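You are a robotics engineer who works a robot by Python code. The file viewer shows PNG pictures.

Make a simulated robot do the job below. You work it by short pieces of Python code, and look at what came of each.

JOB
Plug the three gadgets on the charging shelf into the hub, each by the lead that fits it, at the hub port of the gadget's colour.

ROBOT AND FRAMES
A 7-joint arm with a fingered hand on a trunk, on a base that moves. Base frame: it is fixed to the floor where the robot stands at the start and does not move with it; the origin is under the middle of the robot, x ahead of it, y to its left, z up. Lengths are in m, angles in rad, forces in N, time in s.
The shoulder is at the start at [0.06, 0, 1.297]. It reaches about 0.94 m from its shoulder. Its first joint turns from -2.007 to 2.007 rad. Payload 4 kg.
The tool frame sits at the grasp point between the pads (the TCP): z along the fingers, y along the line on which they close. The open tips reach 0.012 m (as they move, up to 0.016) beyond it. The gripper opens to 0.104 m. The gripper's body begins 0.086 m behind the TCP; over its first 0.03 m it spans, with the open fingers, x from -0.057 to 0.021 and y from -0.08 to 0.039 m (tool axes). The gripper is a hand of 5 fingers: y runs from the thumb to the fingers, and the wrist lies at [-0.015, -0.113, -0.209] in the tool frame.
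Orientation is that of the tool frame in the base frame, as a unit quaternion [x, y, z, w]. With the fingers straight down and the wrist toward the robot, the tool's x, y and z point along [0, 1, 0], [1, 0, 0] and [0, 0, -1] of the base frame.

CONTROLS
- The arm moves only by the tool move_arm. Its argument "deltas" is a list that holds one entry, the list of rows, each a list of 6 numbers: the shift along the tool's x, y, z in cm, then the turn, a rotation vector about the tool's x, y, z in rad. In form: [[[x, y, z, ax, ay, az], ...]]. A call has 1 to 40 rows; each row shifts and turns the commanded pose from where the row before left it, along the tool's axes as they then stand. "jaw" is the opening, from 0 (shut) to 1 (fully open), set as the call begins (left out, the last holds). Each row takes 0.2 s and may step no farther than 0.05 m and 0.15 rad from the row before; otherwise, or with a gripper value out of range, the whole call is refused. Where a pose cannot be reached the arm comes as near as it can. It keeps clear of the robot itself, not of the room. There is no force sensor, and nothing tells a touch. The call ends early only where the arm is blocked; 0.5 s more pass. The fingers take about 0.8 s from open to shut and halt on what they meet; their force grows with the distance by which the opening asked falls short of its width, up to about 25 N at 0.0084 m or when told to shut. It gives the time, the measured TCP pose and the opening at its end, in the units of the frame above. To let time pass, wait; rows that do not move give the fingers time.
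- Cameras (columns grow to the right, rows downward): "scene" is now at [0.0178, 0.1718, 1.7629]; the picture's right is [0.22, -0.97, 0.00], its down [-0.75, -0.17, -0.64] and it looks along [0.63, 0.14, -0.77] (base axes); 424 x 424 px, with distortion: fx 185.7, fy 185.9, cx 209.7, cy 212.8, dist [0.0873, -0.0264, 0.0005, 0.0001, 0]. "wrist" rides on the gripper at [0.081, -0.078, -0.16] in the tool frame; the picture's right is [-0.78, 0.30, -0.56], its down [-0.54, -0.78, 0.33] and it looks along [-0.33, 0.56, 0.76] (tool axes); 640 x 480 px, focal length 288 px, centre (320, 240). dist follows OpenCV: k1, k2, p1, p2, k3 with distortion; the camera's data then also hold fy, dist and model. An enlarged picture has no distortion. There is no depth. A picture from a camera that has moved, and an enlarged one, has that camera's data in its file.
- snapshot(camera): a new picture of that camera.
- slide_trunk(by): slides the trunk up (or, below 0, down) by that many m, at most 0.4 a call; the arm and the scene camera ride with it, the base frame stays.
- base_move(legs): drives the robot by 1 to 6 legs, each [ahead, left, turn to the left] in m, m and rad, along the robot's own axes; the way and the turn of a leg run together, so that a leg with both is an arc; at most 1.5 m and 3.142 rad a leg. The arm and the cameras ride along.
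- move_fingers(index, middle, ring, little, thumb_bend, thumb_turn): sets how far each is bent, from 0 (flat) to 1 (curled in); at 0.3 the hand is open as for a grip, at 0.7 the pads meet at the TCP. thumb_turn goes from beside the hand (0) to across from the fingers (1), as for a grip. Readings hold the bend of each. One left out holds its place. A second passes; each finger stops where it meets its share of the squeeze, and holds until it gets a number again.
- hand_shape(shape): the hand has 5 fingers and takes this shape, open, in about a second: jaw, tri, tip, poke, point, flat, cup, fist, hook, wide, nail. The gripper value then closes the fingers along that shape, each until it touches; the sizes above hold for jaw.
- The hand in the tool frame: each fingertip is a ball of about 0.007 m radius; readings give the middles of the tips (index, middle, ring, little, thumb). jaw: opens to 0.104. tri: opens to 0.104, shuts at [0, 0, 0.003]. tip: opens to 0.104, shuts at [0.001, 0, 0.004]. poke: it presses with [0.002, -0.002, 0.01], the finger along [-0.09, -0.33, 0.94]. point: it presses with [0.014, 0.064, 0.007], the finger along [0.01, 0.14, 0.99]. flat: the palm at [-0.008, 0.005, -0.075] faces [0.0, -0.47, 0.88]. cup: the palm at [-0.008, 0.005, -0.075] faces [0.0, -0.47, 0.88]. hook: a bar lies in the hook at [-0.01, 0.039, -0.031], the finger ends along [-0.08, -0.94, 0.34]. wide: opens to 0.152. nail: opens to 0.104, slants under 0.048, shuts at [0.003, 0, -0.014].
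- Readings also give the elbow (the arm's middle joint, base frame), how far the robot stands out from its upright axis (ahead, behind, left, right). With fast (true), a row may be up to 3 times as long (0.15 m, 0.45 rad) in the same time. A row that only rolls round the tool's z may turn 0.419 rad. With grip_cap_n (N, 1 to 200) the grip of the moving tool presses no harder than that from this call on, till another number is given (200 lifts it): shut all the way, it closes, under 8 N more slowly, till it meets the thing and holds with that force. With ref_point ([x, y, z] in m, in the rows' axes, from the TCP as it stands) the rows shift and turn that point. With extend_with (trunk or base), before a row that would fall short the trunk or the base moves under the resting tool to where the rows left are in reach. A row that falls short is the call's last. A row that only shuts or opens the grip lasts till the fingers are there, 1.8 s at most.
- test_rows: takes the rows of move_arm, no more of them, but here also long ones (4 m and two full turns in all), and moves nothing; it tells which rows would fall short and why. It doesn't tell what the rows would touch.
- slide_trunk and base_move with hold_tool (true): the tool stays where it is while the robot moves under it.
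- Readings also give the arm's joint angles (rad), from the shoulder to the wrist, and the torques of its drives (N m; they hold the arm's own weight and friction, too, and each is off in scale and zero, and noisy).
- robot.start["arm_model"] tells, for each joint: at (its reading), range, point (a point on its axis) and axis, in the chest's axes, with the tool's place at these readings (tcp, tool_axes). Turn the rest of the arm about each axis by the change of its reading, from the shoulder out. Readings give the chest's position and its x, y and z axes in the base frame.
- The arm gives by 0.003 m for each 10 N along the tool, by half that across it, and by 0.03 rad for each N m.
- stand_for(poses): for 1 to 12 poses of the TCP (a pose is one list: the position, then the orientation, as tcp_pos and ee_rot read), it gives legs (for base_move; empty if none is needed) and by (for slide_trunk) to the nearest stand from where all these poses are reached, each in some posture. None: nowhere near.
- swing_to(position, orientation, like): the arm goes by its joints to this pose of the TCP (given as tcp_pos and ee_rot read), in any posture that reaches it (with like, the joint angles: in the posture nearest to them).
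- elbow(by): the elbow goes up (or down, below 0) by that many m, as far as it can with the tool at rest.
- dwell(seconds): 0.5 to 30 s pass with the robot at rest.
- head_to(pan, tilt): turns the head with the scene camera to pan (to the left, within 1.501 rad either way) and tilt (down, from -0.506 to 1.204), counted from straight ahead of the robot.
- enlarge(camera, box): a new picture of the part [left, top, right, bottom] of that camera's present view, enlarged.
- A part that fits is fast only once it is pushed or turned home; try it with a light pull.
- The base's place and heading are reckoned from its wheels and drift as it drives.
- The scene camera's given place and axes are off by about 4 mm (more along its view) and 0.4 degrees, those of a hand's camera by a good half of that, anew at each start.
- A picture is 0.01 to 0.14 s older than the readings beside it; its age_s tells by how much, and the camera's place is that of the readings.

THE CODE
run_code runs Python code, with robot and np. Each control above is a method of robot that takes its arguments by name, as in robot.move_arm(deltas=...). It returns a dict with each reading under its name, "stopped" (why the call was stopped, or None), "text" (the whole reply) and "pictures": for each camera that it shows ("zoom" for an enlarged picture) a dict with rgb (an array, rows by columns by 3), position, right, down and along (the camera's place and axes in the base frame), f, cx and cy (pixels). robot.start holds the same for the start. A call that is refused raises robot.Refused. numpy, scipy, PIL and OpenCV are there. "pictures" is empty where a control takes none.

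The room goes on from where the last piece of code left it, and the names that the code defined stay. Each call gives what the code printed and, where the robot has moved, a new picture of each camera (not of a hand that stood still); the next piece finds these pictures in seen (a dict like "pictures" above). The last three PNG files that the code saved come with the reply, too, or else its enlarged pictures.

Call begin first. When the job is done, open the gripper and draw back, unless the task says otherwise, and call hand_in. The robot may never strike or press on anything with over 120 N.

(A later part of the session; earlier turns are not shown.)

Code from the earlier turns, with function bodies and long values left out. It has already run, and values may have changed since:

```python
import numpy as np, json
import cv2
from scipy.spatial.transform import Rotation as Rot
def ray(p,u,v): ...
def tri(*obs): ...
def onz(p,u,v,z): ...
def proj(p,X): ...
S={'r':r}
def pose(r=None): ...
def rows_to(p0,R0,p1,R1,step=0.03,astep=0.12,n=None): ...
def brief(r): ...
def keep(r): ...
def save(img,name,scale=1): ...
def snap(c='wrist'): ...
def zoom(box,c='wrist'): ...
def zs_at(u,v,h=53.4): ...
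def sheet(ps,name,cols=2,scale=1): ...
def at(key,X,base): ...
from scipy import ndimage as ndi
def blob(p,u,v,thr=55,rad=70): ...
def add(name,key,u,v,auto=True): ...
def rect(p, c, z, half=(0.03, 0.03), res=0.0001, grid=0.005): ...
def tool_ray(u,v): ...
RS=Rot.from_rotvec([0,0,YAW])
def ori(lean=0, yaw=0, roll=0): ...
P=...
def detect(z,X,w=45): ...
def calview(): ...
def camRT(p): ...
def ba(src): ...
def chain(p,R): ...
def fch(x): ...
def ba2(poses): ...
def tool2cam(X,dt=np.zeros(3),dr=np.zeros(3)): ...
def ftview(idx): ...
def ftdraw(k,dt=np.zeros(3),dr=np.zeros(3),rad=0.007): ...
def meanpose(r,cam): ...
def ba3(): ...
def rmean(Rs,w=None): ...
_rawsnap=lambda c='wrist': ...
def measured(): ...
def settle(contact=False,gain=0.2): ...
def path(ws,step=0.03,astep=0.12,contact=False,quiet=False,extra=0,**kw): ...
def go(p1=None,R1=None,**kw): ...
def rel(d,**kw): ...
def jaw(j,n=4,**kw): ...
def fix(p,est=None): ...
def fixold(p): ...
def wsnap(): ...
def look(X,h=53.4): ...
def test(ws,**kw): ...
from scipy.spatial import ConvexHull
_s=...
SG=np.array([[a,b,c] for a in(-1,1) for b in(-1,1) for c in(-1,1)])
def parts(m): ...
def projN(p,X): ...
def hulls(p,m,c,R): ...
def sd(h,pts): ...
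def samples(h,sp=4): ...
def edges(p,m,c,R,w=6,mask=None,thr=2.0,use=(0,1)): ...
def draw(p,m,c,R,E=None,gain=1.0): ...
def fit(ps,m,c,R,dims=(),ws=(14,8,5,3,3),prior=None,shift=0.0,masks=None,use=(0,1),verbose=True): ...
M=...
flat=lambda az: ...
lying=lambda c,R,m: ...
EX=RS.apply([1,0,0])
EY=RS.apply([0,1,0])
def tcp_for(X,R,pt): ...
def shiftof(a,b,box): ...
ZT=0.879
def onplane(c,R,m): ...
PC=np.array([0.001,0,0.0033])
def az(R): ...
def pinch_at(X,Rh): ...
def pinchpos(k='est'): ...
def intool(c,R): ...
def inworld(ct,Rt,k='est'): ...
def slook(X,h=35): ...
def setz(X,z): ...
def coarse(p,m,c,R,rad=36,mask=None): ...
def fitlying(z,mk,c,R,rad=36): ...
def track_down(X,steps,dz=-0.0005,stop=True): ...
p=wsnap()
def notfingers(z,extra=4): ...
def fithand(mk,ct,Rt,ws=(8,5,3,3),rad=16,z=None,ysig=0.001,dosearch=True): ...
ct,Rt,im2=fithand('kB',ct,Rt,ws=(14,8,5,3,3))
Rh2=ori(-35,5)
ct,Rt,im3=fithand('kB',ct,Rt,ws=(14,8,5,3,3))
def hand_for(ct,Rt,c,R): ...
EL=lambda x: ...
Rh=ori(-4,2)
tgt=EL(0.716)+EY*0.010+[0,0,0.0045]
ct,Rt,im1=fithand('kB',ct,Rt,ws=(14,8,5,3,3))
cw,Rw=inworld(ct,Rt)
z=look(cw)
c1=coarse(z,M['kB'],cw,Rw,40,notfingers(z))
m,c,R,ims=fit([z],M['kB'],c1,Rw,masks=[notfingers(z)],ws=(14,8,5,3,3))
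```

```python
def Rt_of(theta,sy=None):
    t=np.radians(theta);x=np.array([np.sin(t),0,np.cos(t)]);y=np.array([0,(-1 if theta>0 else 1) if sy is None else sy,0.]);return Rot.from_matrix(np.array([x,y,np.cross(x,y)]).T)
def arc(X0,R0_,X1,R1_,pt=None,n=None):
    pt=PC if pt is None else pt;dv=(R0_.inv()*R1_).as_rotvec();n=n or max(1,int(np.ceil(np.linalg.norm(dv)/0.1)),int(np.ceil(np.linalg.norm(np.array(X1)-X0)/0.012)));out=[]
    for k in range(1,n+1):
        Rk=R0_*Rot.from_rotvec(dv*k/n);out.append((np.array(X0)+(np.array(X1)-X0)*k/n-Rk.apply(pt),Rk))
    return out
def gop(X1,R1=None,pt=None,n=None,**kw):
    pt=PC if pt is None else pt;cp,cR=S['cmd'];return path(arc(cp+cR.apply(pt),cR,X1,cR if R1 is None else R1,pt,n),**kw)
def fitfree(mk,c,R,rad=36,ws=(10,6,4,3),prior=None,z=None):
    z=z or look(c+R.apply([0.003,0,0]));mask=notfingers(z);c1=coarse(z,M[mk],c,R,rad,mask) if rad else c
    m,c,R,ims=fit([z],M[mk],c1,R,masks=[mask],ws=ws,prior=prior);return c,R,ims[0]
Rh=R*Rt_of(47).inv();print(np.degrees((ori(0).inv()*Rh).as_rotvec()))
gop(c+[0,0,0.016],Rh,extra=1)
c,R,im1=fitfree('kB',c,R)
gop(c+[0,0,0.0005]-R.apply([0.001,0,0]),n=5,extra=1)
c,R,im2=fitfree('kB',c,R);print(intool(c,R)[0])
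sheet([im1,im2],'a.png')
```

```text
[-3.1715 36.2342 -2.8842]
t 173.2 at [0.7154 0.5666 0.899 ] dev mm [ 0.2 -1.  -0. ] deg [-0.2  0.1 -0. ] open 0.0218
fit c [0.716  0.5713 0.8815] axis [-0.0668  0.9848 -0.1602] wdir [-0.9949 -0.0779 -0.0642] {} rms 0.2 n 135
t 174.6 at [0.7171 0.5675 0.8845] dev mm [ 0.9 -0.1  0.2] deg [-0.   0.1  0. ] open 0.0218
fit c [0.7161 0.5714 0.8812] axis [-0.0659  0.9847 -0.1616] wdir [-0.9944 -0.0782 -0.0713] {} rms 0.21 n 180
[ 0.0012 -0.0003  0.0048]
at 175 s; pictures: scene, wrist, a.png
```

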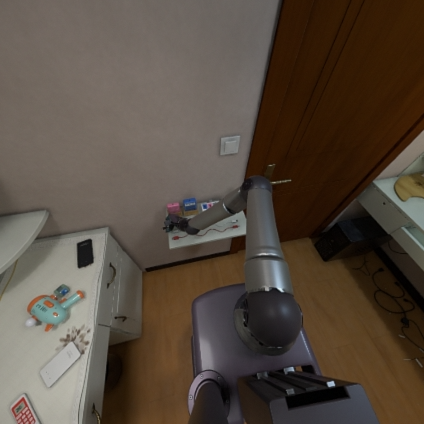

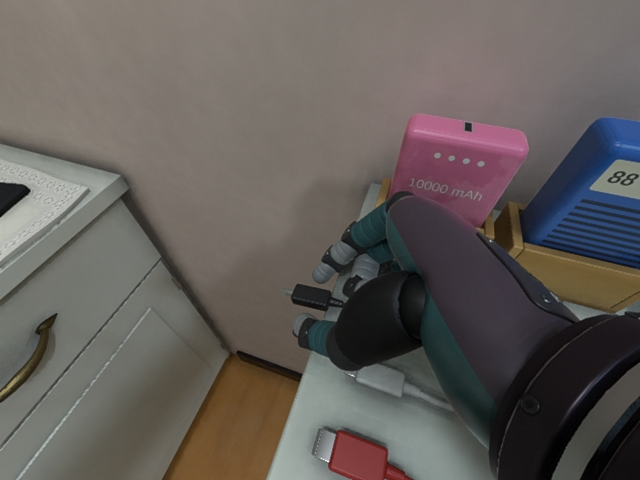

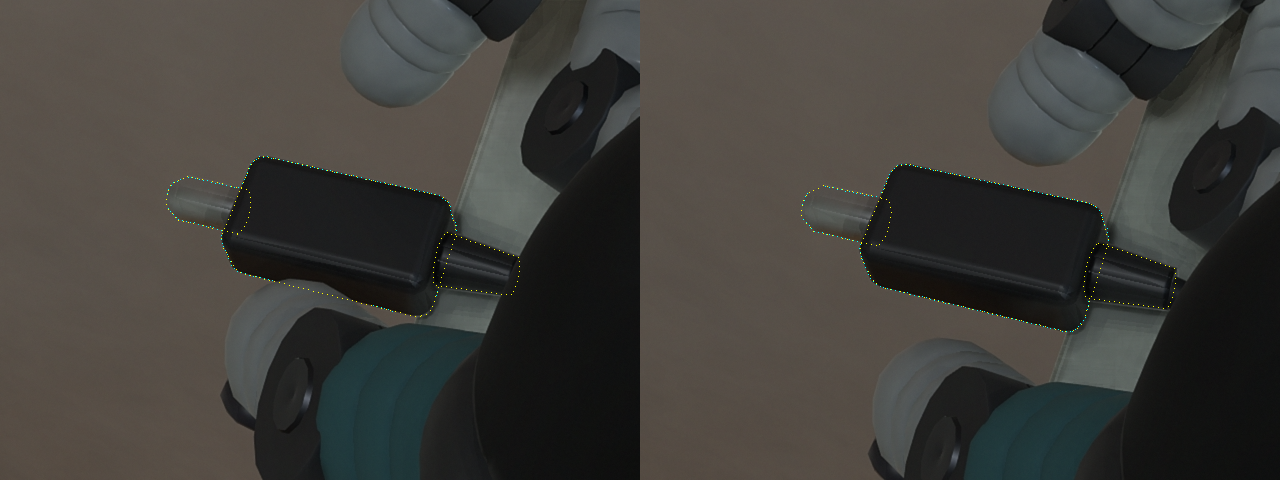

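```python
ct,Rt=intool(c,R);out=[]
for F in [4,10,18]:
    r=jaw(0.0,6,grip_cap_n=F);settle(True);print(F,r['opening'],r['fingertips'][0],r['fingertips'][4])
    ct,Rt,im=fithand('kB',ct,Rt,ws=(10,6,4,3),rad=24);out.append(im)
sheet(out,'a.png')
```

```text
4 0.0007 [0.0011, 0.009, 0.0043] [0.0002, -0.0138, 0.0031]
in tool mm [ 1.4 -1.5  6.1] theta 39.4 yskew -3.2 roll 0.6
10 0.0004 [0.0011, 0.009, 0.0043] [0.0001, -0.0132, 0.0038]
in tool mm [ 1.2 -1.4  6.3] theta 38.8 yskew -4.0 roll -0.3
18 0.0003 [0.0005, 0.0075, 0.0049] [0.0001, -0.0132, 0.0038]
in tool mm [ 1.5 -1.7  5.7] theta 39.0 yskew -4.1 roll -1.4
at 179 s; pictures: scene, wrist, a.png
```

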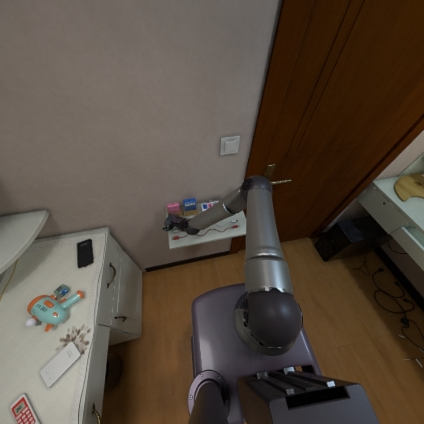

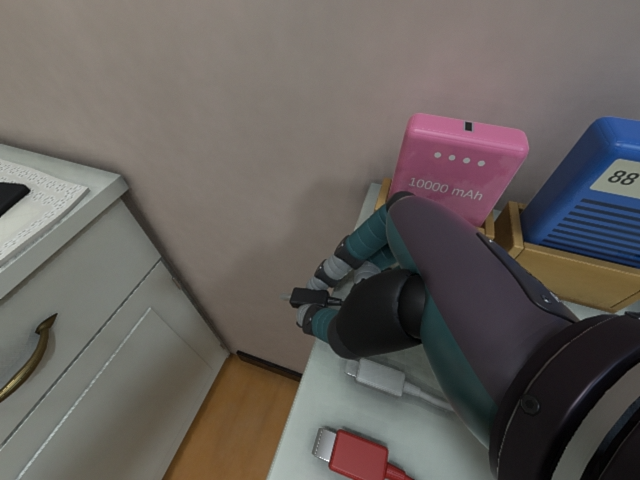

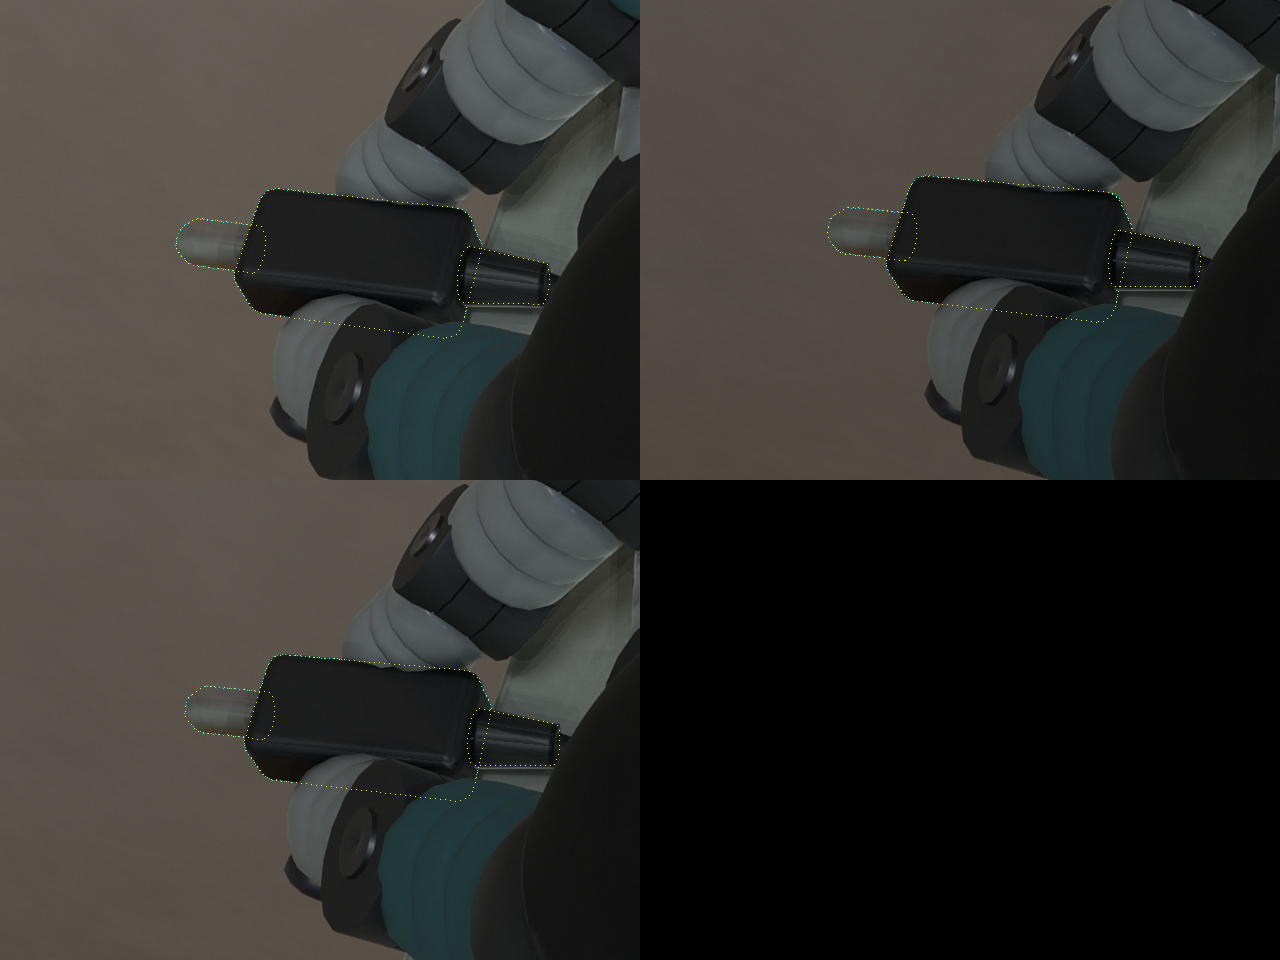

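```python
def Rdown(sy=1,yaw=0):
    # plug pointing down; sy=+1: left-end plug (its y toward the robot), -1: right-end plug
    x=np.array([0,0,-1.]);y=-sy*Rot.from_rotvec([0,0,np.radians(yaw)]).apply(EX);return Rot.from_matrix(np.array([x,y,np.cross(x,y)]).T)
def tipof(mk): return np.array([M[mk]['L']/2+M[mk]['bl'],0,0])
gop(pinchpos('cmd')+[0,0,0.025],n=4,quiet=True)
gop([0.72,0.53,0.96],ori(5),quiet=True)
ct,Rt,im1=fithand('kB',ct,Rt,ws=(14,8,5,3),rad=24)
Rh=Rdown(1)*Rt.inv();print(np.degrees((ori(0).inv()*Rh).as_rotvec()))
gop([0.745,0.45,1.04],Rh)
ct,Rt,im2=fithand('kB',ct,Rt,ws=(14,8,5,3),rad=24)
sheet([im1,im2],'a.png');save(slook([0.74,0.36,0.93],45)['rgb'],'b.png',2)
```

```text
in tool mm [ 1.4 -2.   5.6] theta 40.9 yskew -4.4 roll -1.0
[ -3.8752 -40.8879   2.5107]
t 185.6 at [0.7439 0.4527 1.043 ] dev mm [-0.8  1.3 -0.2] deg [ 0.1 -0.2 -0.2] open 0.0003
in tool mm [ 1.  -2.   6.4] theta 42.6 yskew -5.1 roll -2.1
at 186 s; pictures: scene, wrist, a.png, b.png
```

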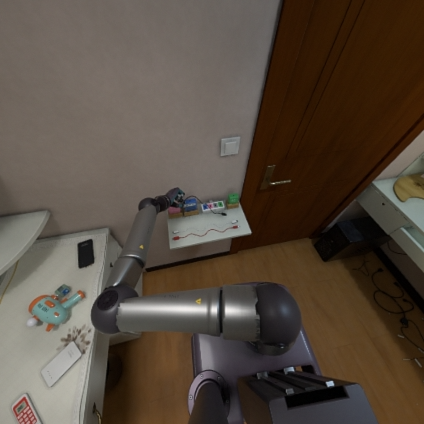

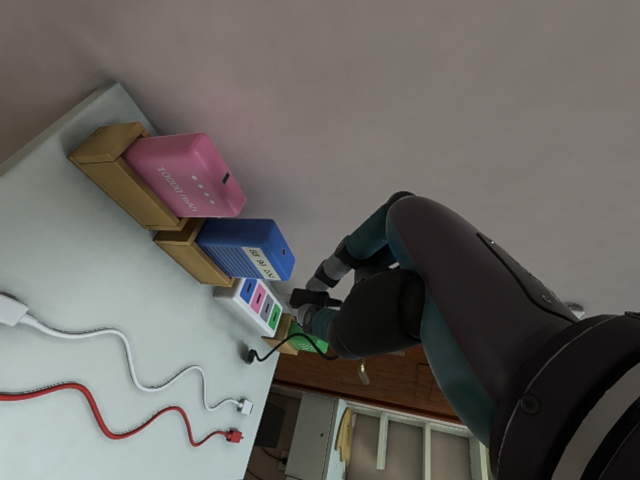

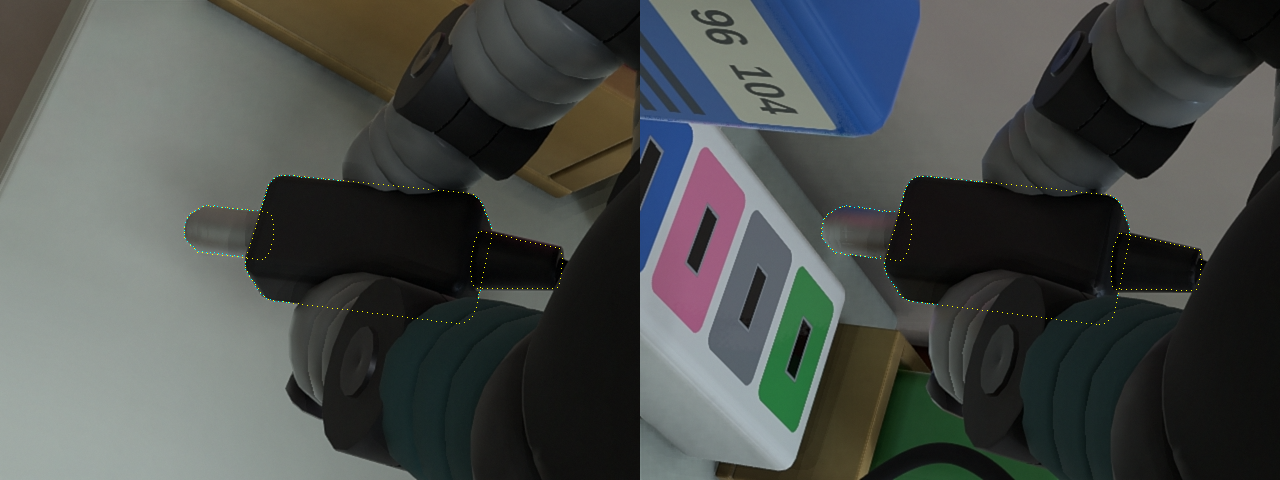

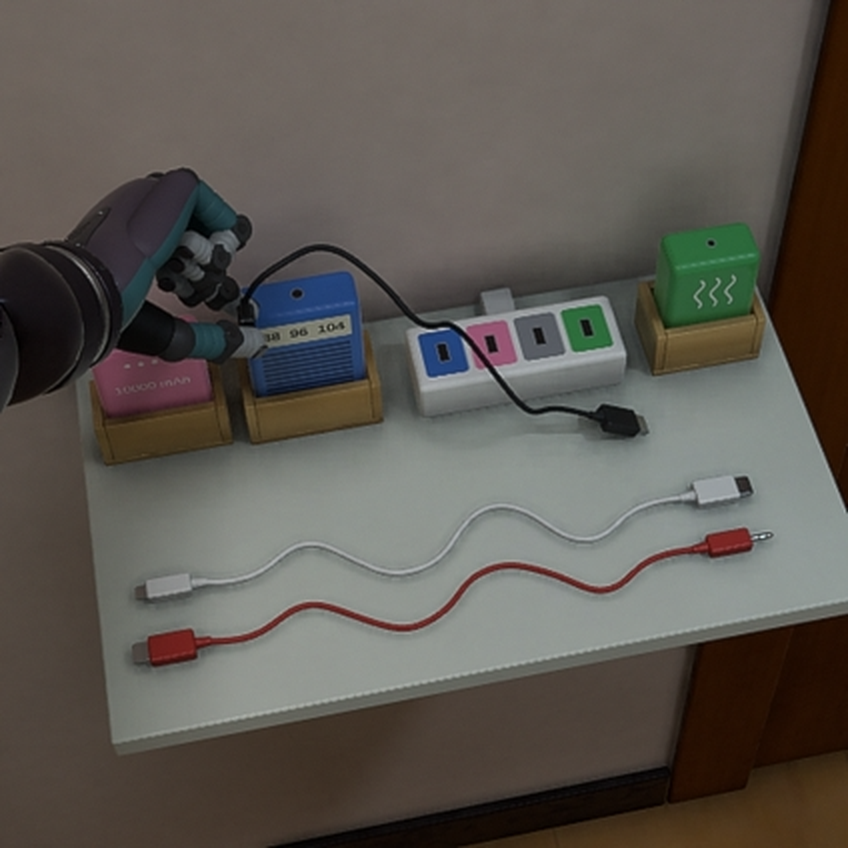

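```python
def tip_tool(mk,ct,Rt): return ct+Rt.apply(tipof(mk))
Rh=Rdown(1)*Rt.inv()
gop(P['s_blue']+[0,0,0.02],Rh,pt=tip_tool('kB',ct,Rt))
gop(P['s_blue']+[0,0,0.008],Rh,pt=tip_tool('kB',ct,Rt),n=3,extra=1)
z=look(inworld(ct,Rt)[0]+[0,0,-0.012])
ct,Rt,im=fithand('kB',ct,Rt,ws=(8,5,3,3),rad=0,dosearch=False,z=z)
def mark(im,z,X,col=(255,0,0)):
    u,v=proj(z,X);cv2.drawMarker(im,(int(round(u)),int(round(v))),col,cv2.MARKER_CROSS,10,1)
mark(im,z,P['s_blue'])
cw,Rw=inworld(ct,Rt);print('tip',cw+Rw.apply(tipof('kB')),Rw.apply([1,0,0]))
save(im,'a.png',1.5);save(slook(P['s_blue'],18)['rgb'],'b.png',2)
```

```text
t 187.3 at [0.8031 0.4288 1.0359] dev mm [-0.5  0.9 -0.7] deg [0.3 0.1 0. ] open 0.0
t 188.4 at [0.803  0.4282 1.0248] dev mm [-0.6  0.3  0.3] deg [0.3 0.1 0.1] open 0.0
in tool mm [ 1.2 -2.2  6. ] theta 41.1 yskew -4.6 roll -1.3
tip [0.8019 0.4243 0.9968] [ 0.0093 -0.0226 -0.9997]
at 188 s; pictures: scene, wrist, a.png, b.png
```

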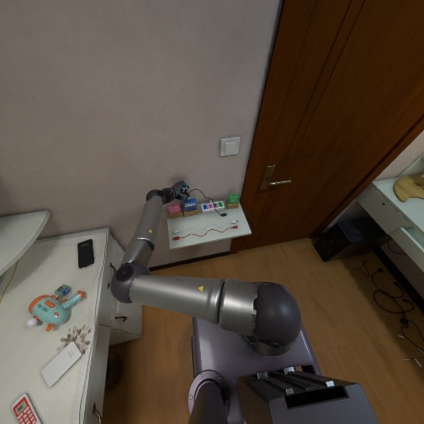

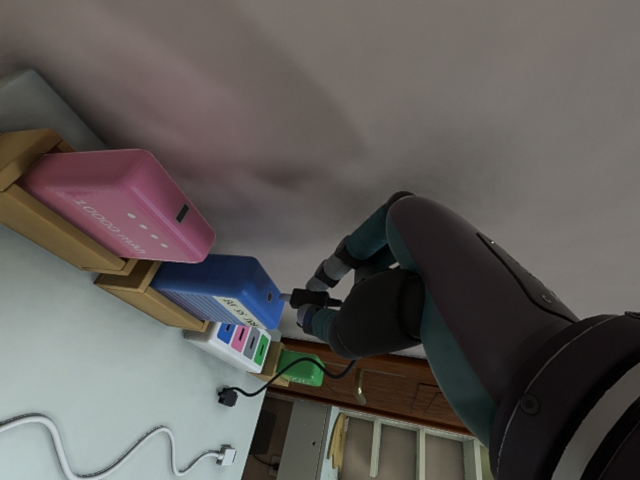

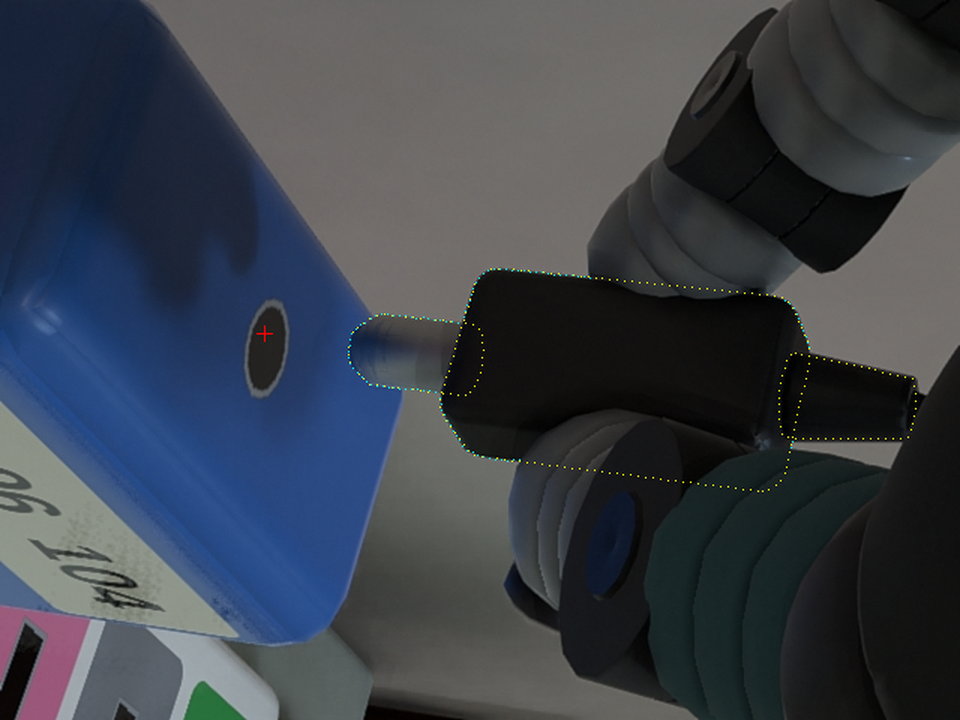

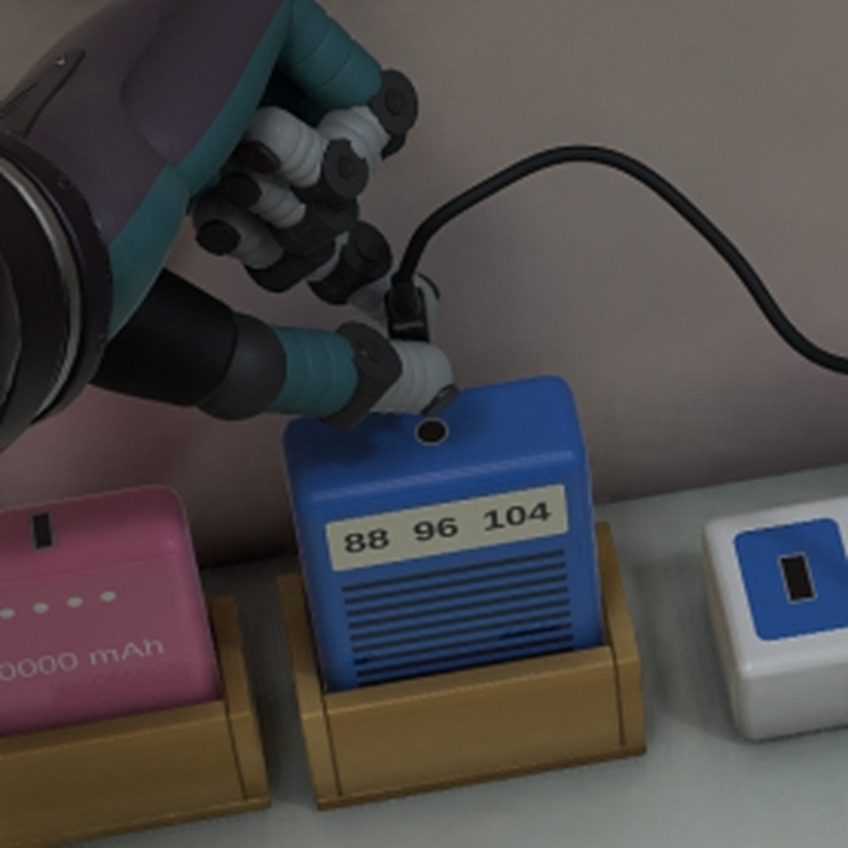

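```python
rel([-0.02,0,0.025],step=0.01,quiet=True)
r=keep(robot.slide_trunk(by=-0.33,hold_tool=True));print(r['text'])
print(settle(True));S['cmd']=S['meas']
keep(robot.head_to(pan=-0.12,tilt=0.68))
save(slook(P['s_blue'],40)['rgb'],'b.png',2)
```

```text
clock: 195.9
tcp_pos: [0.7834, 0.4288, 1.051]
ee_rot: [0.663, 0.655, -0.222, 0.286]
opening: 0.0
shape: tip
bend: [0.66, 1.0, 1.0, 1.0, 0.68, 1.0]
fingertips: [[0.0005, 0.0075, 0.0049], [-0.0091, -0.0026, -0.0579], [-0.0253, -0.0043, -0.0657], [-0.0369, -0.0059, -0.0708], [-0.001, -0.0129, 0.0041]]
joint angles: [-1.215, 1.168, -1.717, 1.192, 0.634, 1.021, -0.208]
joint torques: [0.42, -19.68, -8.68, -2.34, -0.64, -0.94, 0.0]
elbow: [0.3096, 0.5691, 1.1133]
trunk travel left (down, up): [-0.552, 0.438]
robot x, y, heading: [0.1436, 0.2715, 0.001]
stands out: [0.677, 0.276, 0.378, 0.276]
chest position: [0.1434, 0.2712, 0.9752]
chest axes: [[1.0, -0.0019, -0.0014], [0.0018, 1.0, -0.0021], [0.0014, 0.0021, 1.0]]
head pan, tilt: [-0.152, 0.948]
[0.0003 0.0007 0.0012]
at 197 s; pictures: scene, wrist, b.png
```

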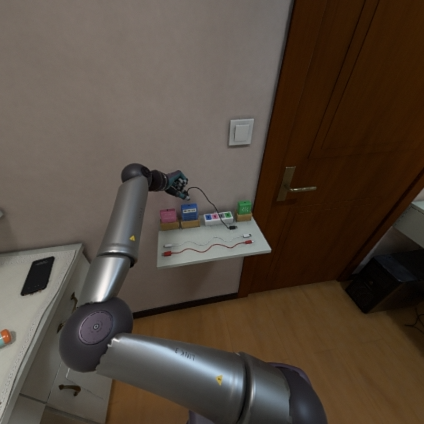

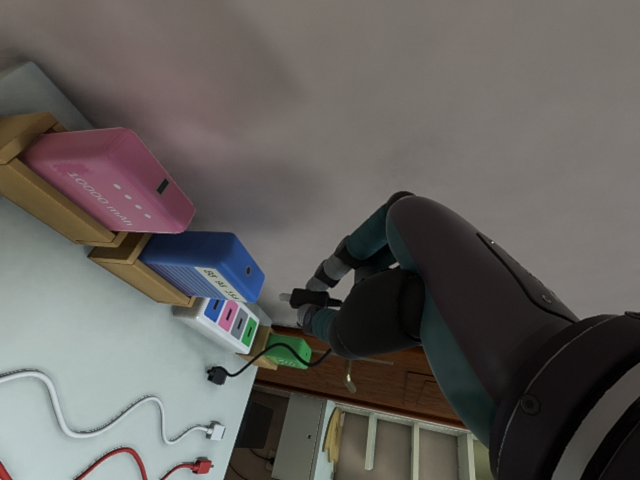

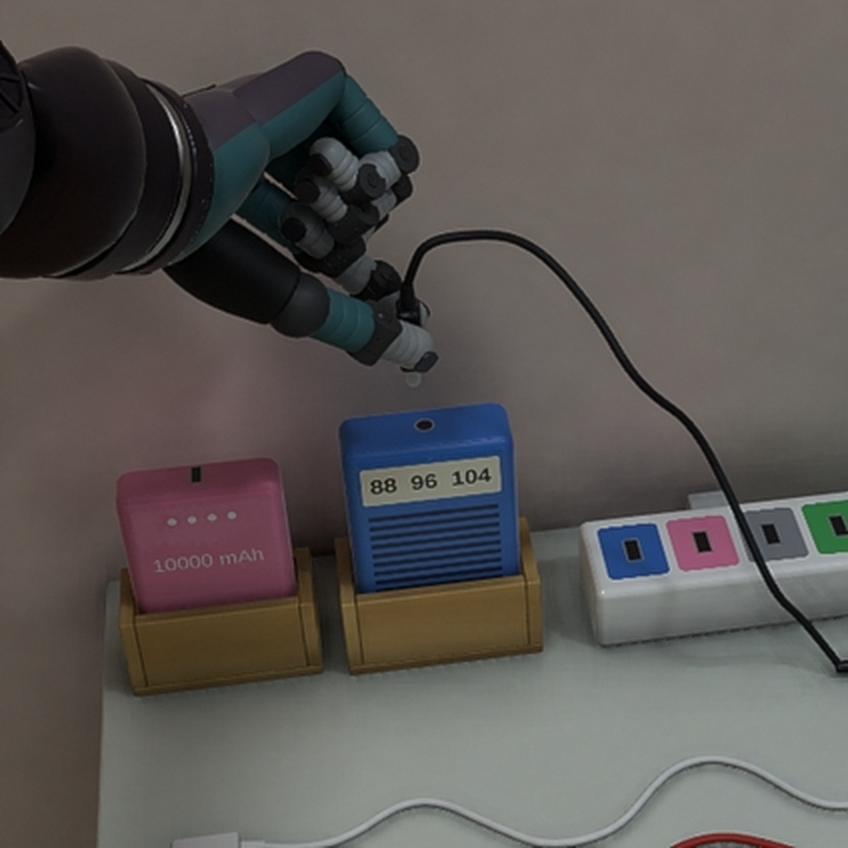

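```python
SK={'s_blue':('r',.0067),'s_green':('r',.0047),'s_pink':('b',.0096,.0037)}
for n in ['h_blue','h_pink','h_grey','h_green']: SK[n]=('b',.0132,.0057)
def outline(name,grow=0,n=80):
    s=SK[name]
    if s[0]=='r':
        t=np.linspace(0,2*np.pi,n,endpoint=False);return (s[1]/2+grow)*np.c_[np.cos(t),np.sin(t),0*t]
    a,b=s[1]/2+grow,s[2]/2+grow
    return RS.apply(np.array([[a,b,0],[-a,b,0],[-a,-b,0],[a,-b,0]]))
def sockfit(z,name,mask=None,rad=24,X=None,sp=2):
    X=np.array(P[name] if X is None else X,float);g=cv2.GaussianBlur(z['rgb'].astype(np.float32).mean(2),(0,0),0.6)
    h=ConvexHull(projN(z,X+outline(name)));pts,n=samples(h,sp)
    off=max(0.9,0.0002*z['f']/np.linalg.norm(X-z['position']))
    def score(d):
        q=pts+d;ok=np.ones(len(q),bool) if mask is None else mask(q)
        if ok.sum()<8: return -1
        f=lambda q:ndi.map_coordinates(g,[q[:,1],q[:,0]],order=1,mode='nearest')
        o=f(q[ok]+off*n[ok]);i=f(q[ok]-off*n[ok]);return np.sum((o-i)/(o+i+10))/len(q)
    best=max(((score(np.array([a,b])),a,b) for a in range(-rad,rad+1,1) for b in range(-rad,rad+1,1)))
    d=np.array(best[1:],float)
    for s in(0.5,0.25,0.1):
        d=max((d+np.array([a,b])*s for a in range(-2,3) for b in range(-2,3)),key=score)
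    dep=(X-z['position'])@z['along'];return X+(d[0]*z['right']+d[1]*z['down'])*dep/z['f'],score(d)
def drawsock(im,z,name,X,col=(255,0,0)):
    for q in samples(ConvexHull(projN(z,X+outline(name))),5)[0]: cv2.circle(im,(int(round(q[0])),int(round(q[1]))),0,col,-1)
def notplug(z,mk,c,R,extra=2):
    hs=hulls(z,M[mk],c,R);return lambda q:np.all([sd(h,q)>extra for h in hs],0)
def szoom(X,h=35.4): return slook(X,h)
def crop(im,z,X,hw,scale):
    u,v=np.round(proj(z,X)).astype(int);return cv2.resize(im[max(v-hw,0):v+hw,max(u-hw,0):u+hw],None,fx=scale,fy=scale,interpolation=cv2.INTER_CUBIC)
def sceneview(name,mk,cw,Rw,Xs,hw=40,sc=9,gain=1.5):
    # head camera, shifted so that its socket agrees with Xs; plug outline drawn where it is believed to be
    zs=szoom(Xs);d0=S.get('sshift',np.zeros(3));zs['position']=zs['position']+d0
    Xq,sco=sockfit(zs,name,notplug(zs,mk,cw,Rw,0.5),rad=S.get('srad',12),X=Xs,sp=0.5);zs['position']=zs['position']+(Xs-Xq);S['sshift']=d0+Xs-Xq
    u,v=np.round(proj(zs,Xs+[0,0,0.012])).astype(int)
    raw=cv2.resize(np.clip(zs['rgb'][v-hw:v+hw,u-hw:u+hw]*gain,0,255).astype(np.uint8),None,fx=sc,fy=sc,interpolation=cv2.INTER_CUBIC)
    zz=dict(zs);zz['f']=zs['f']*sc;zz['cx']=(zs['cx']-(u-hw)+.5)*sc-.5;zz['cy']=(zs['cy']-(v-hw)+.5)*sc-.5;zz['rgb']=raw
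    im=draw(zz,M[mk],cw,Rw);drawsock(im,zz,name,Xs);S['zz']=zz
    return np.hstack([raw,im])
def align(name,mk,fitplug=True,scene=True,**kw):
    global ct,Rt
    z=look(P[name]+[0,0,0.014])
    if fitplug: ct,Rt,im=fithand(mk,ct,Rt,ws=(6,4,3,3),z=z,dosearch=False,**kw)
    else: im=draw(z,M[mk],*inworld(ct,Rt))
    cw,Rw=inworld(ct,Rt);m1=notplug(z,mk,cw,Rw);m2=notfingers(z)
    Xs,sco=sockfit(z,name,lambda q:m1(q)&m2(q));drawsock(im,z,name,Xs)
    tip=cw+Rw.apply(tipof(mk));d=tip-Xs;a=Rw.apply([1,0,0]);w=Rw.apply([0,1,0])
    print('tip-socket mm (out,left,up)',(RS.inv().apply(d)*1000).round(2),'tilt deg',np.degrees(RS.inv().apply(a)[:2]).round(1),'yaw %.1f'%np.degrees(np.arctan((w@EY)/(w@EX))),'sock-map',((Xs-P[name])*1000).round(1),'score %.2f'%sco)
    save(im,'a.png',1.5)
    if scene: save(sceneview(name,mk,cw,Rw,Xs),'b.png')
    S['Xs']=Xs;S['z']=z
    return d
Rh=Rdown(1)*Rt.inv()
gop(P['s_blue']+[0,0,0.02],Rh,pt=tip_tool('kB',ct,Rt))
gop(P['s_blue']+[-0.001,0,0.004],Rh,pt=tip_tool('kB',ct,Rt),n=4,extra=1)
d=align('s_blue','kB')
```

```text
t 198.2 at [0.8032 0.4261 1.0358] dev mm [-0.7 -1.2 -0.6] deg [-0.4  0.1 -0.2] open 0.0
t 199.5 at [0.8031 0.4262 1.0191] dev mm [ 0.3 -1.1 -1.4] deg [-0.4  0.1 -0.1] open 0.0
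in tool mm [ 1.3 -2.1  6. ] theta 41.4 yskew -4.5 roll -1.4
tip-socket mm (out,left,up) [-0.23 -0.09  3.55] tilt deg [0.  0.1] yaw 0.1 sock-map [-0.6 -0.3 -0.3] score 0.32
at 199 s; pictures: scene, wrist, a.png, b.png
```

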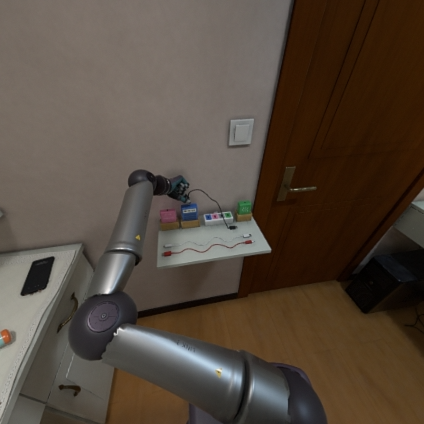

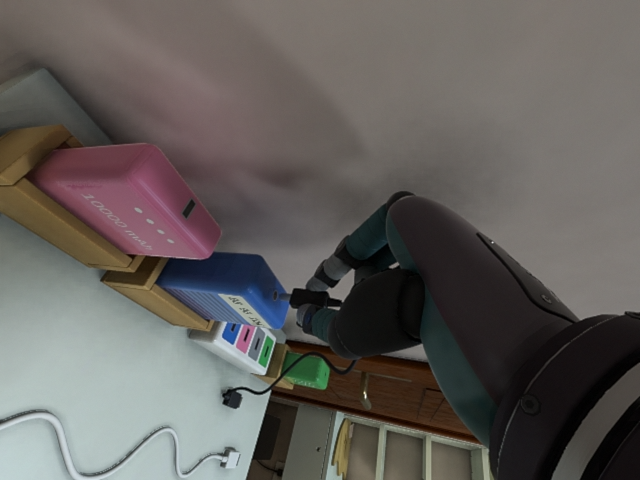

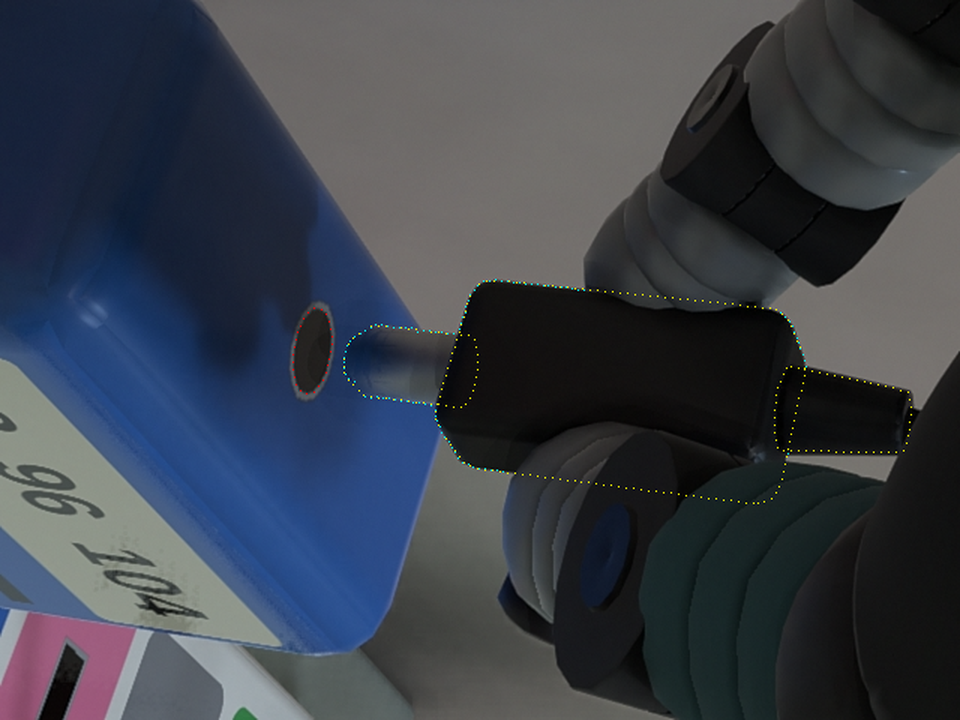

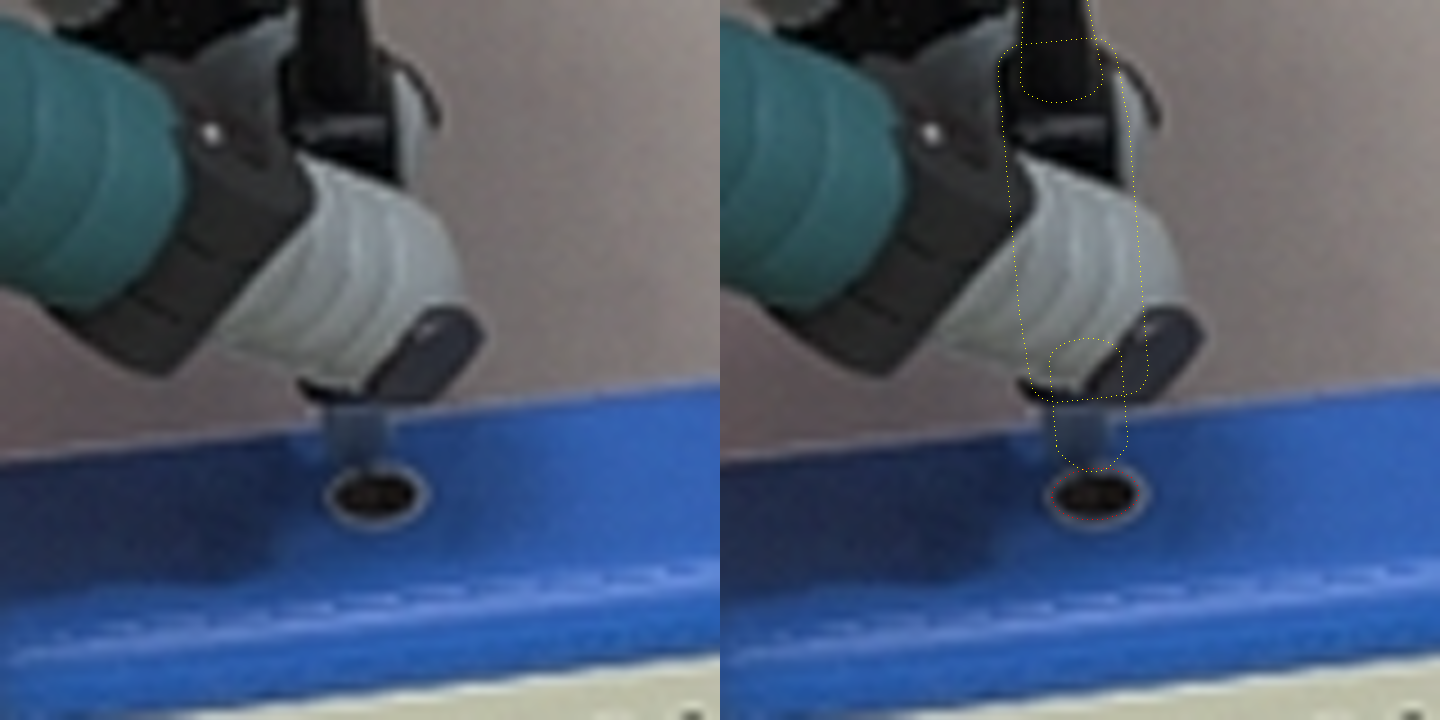

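```python
def sh(o,l,u): return RS.apply([o,l,u])/1000
rel(sh(0.6,-0.9,-2.5),step=0.002,extra=1)
d=align('s_blue','kB')
```

```text
t 200.2 at [0.804  0.4253 1.0173] dev mm [ 0.4 -0.9 -0.4] deg [-0.3  0.1 -0.1] open 0.0
in tool mm [ 1.3 -2.1  6. ] theta 41.6 yskew -4.5 roll -1.0
tip-socket mm (out,left,up) [ 0.33 -0.99  0.66] tilt deg [0.  0.2] yaw -0.3 sock-map [-0.4 -0.5  0.3] score 0.29
at 200 s; pictures: scene, wrist, a.png, b.png
```

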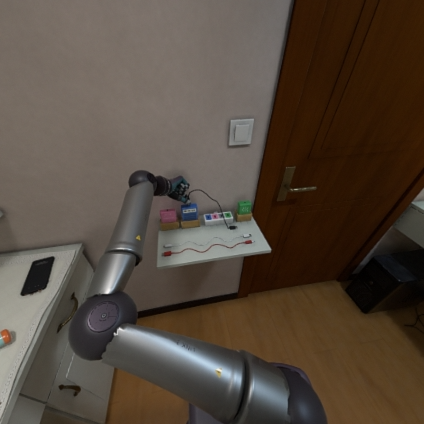

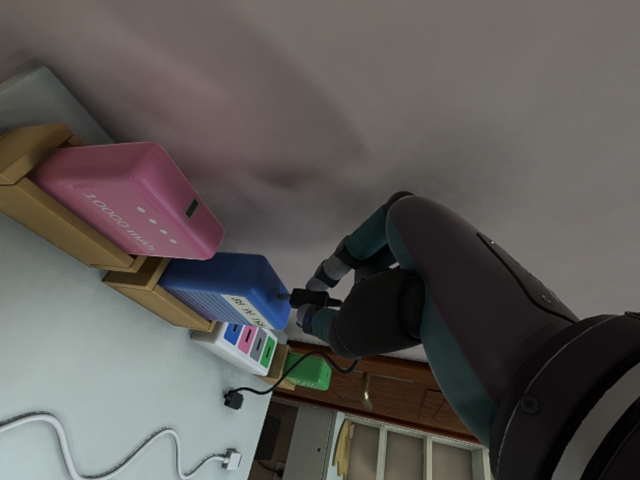

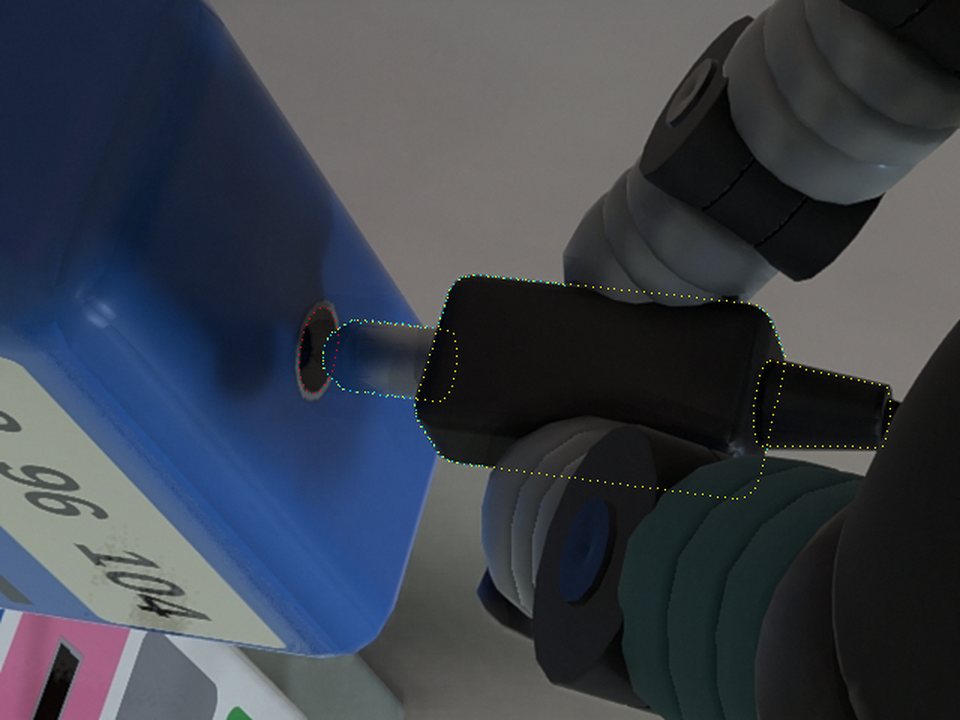

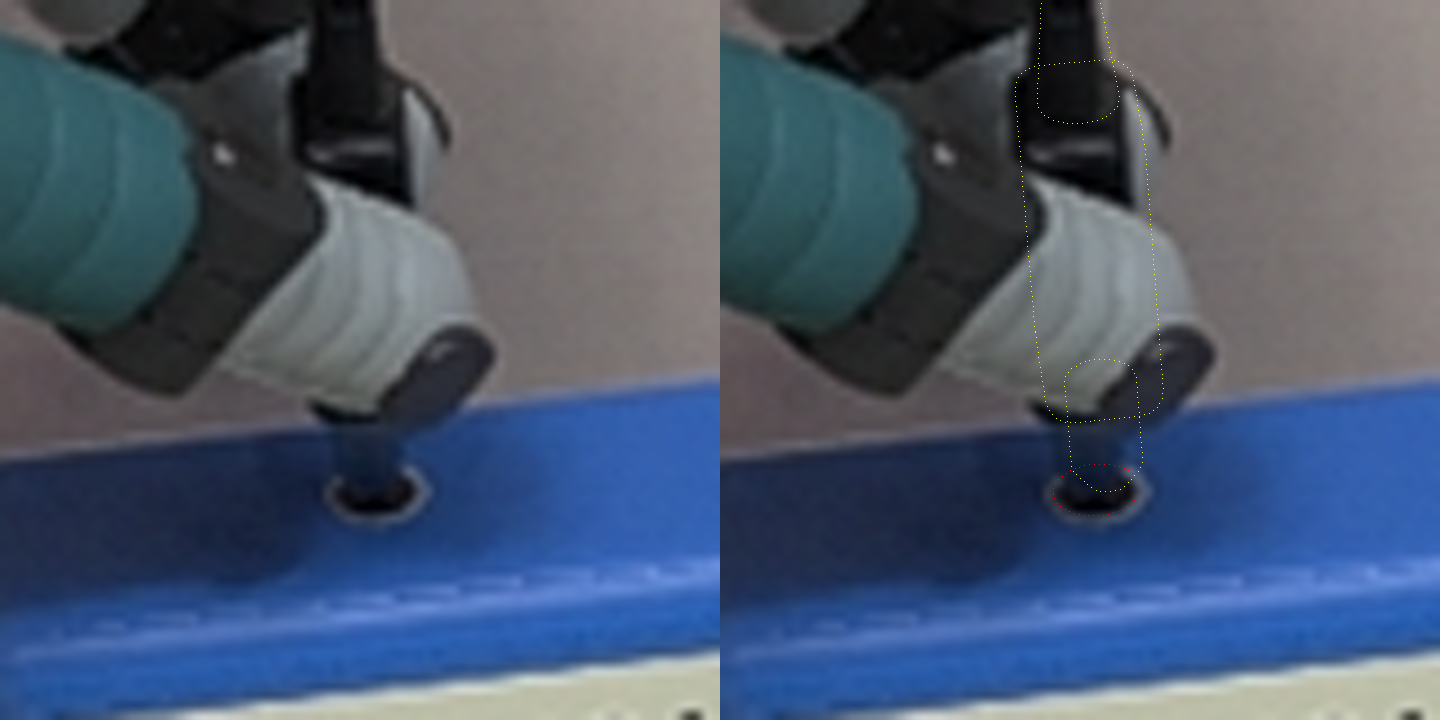

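```python
r=path([(S['cmd'][0]+sh(0,-0.3,-1),None),(S['cmd'][0]+sh(0,-0.3,-5.5),None)],step=0.0012,extra=1,contact=True);print(r['joint torques'])
def peek(name,mk,depth):
    z=look(P[name]+[0,0,0.012]);global ct,Rt
    ct,Rt,im=fithand(mk,ct,Rt,ws=(8,5,3,3),z=z,dosearch=False)
    zs=szoom(P[name]);zs['position']=zs['position']+S.get('sshift',0)
    save(np.hstack([np.clip(z['rgb']*1.4,0,255).astype(np.uint8),crop(np.clip(zs['rgb']*1.4,0,255).astype(np.uint8),zs,P[name]+[0,0,0.01],40,6)]),'a.png',1.3)
peek('s_blue','kB',0)
```

```text
t 201.8 at [0.8032 0.4251 1.014 ] dev mm [-0.4 -0.6  1.8] deg [-0.3 -0.  -0.1] open 0.0
[-0.07, -18.88, -6.76, -1.49, -0.23, -0.52, 0.01]
in tool mm [ 0.9 -2.   5.9] theta 42.3 yskew -4.7 roll -1.1
at 202 s; pictures: scene, wrist, a.png
```

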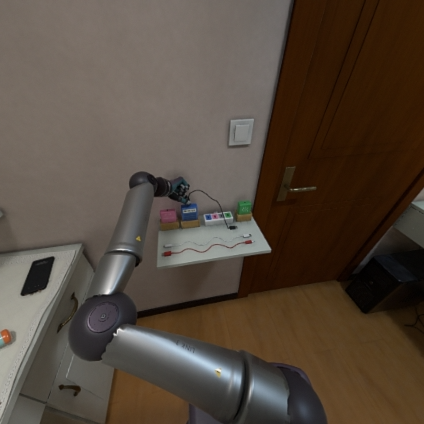

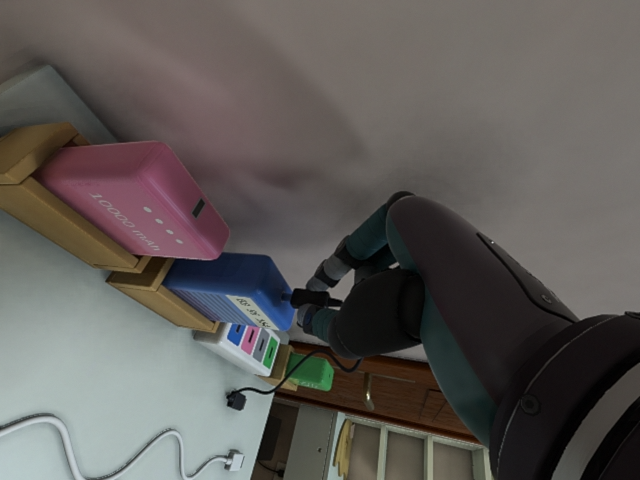

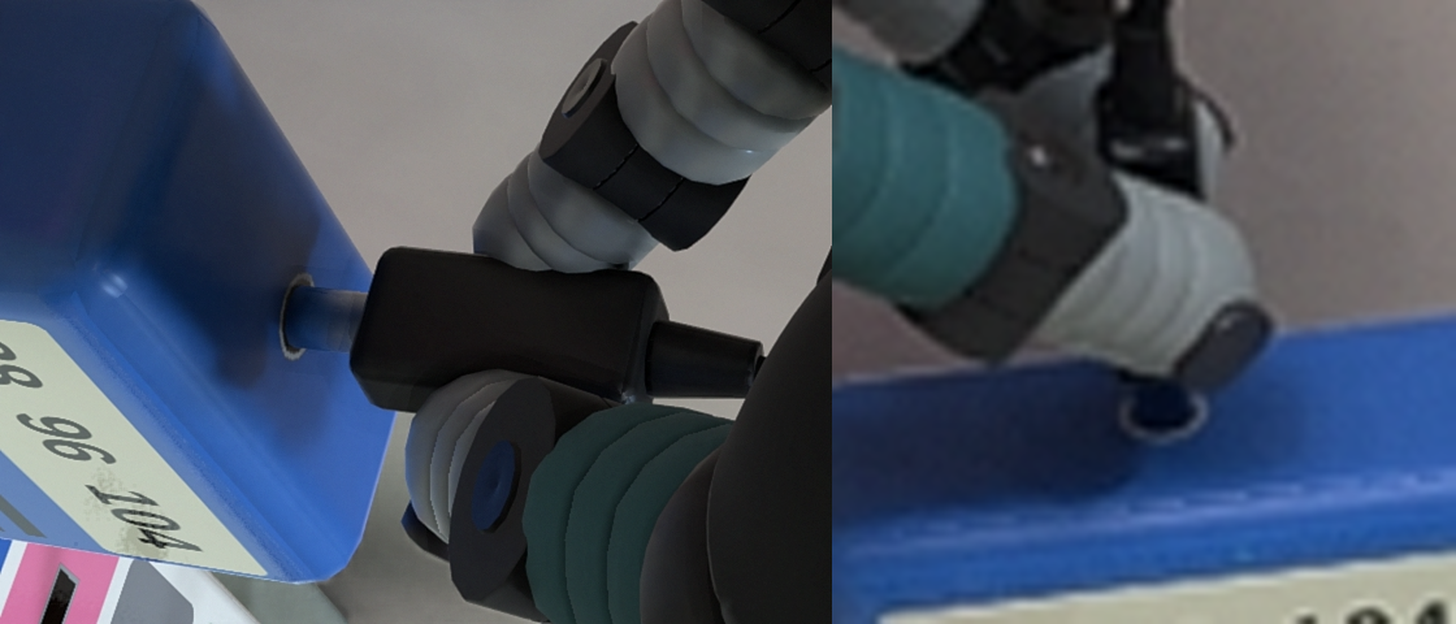

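```python
r=rel(sh(0,0,-4),step=0.001,extra=1,contact=True);print(r['joint torques'])
peek('s_blue','kB',0)
```

```text
t 203.2 at [0.8034 0.4266 1.011 ] dev mm [-0.2  0.8  2.9] deg [-0.3 -0.2  0. ] open 0.0
[0.08, -17.62, -5.13, -0.99, 0.16, 0.11, 0.05]
in tool mm [ 0.1 -1.7  5.9] theta 42.9 yskew -6.2 roll -2.2
at 203 s; pictures: scene, wrist, a.png
```

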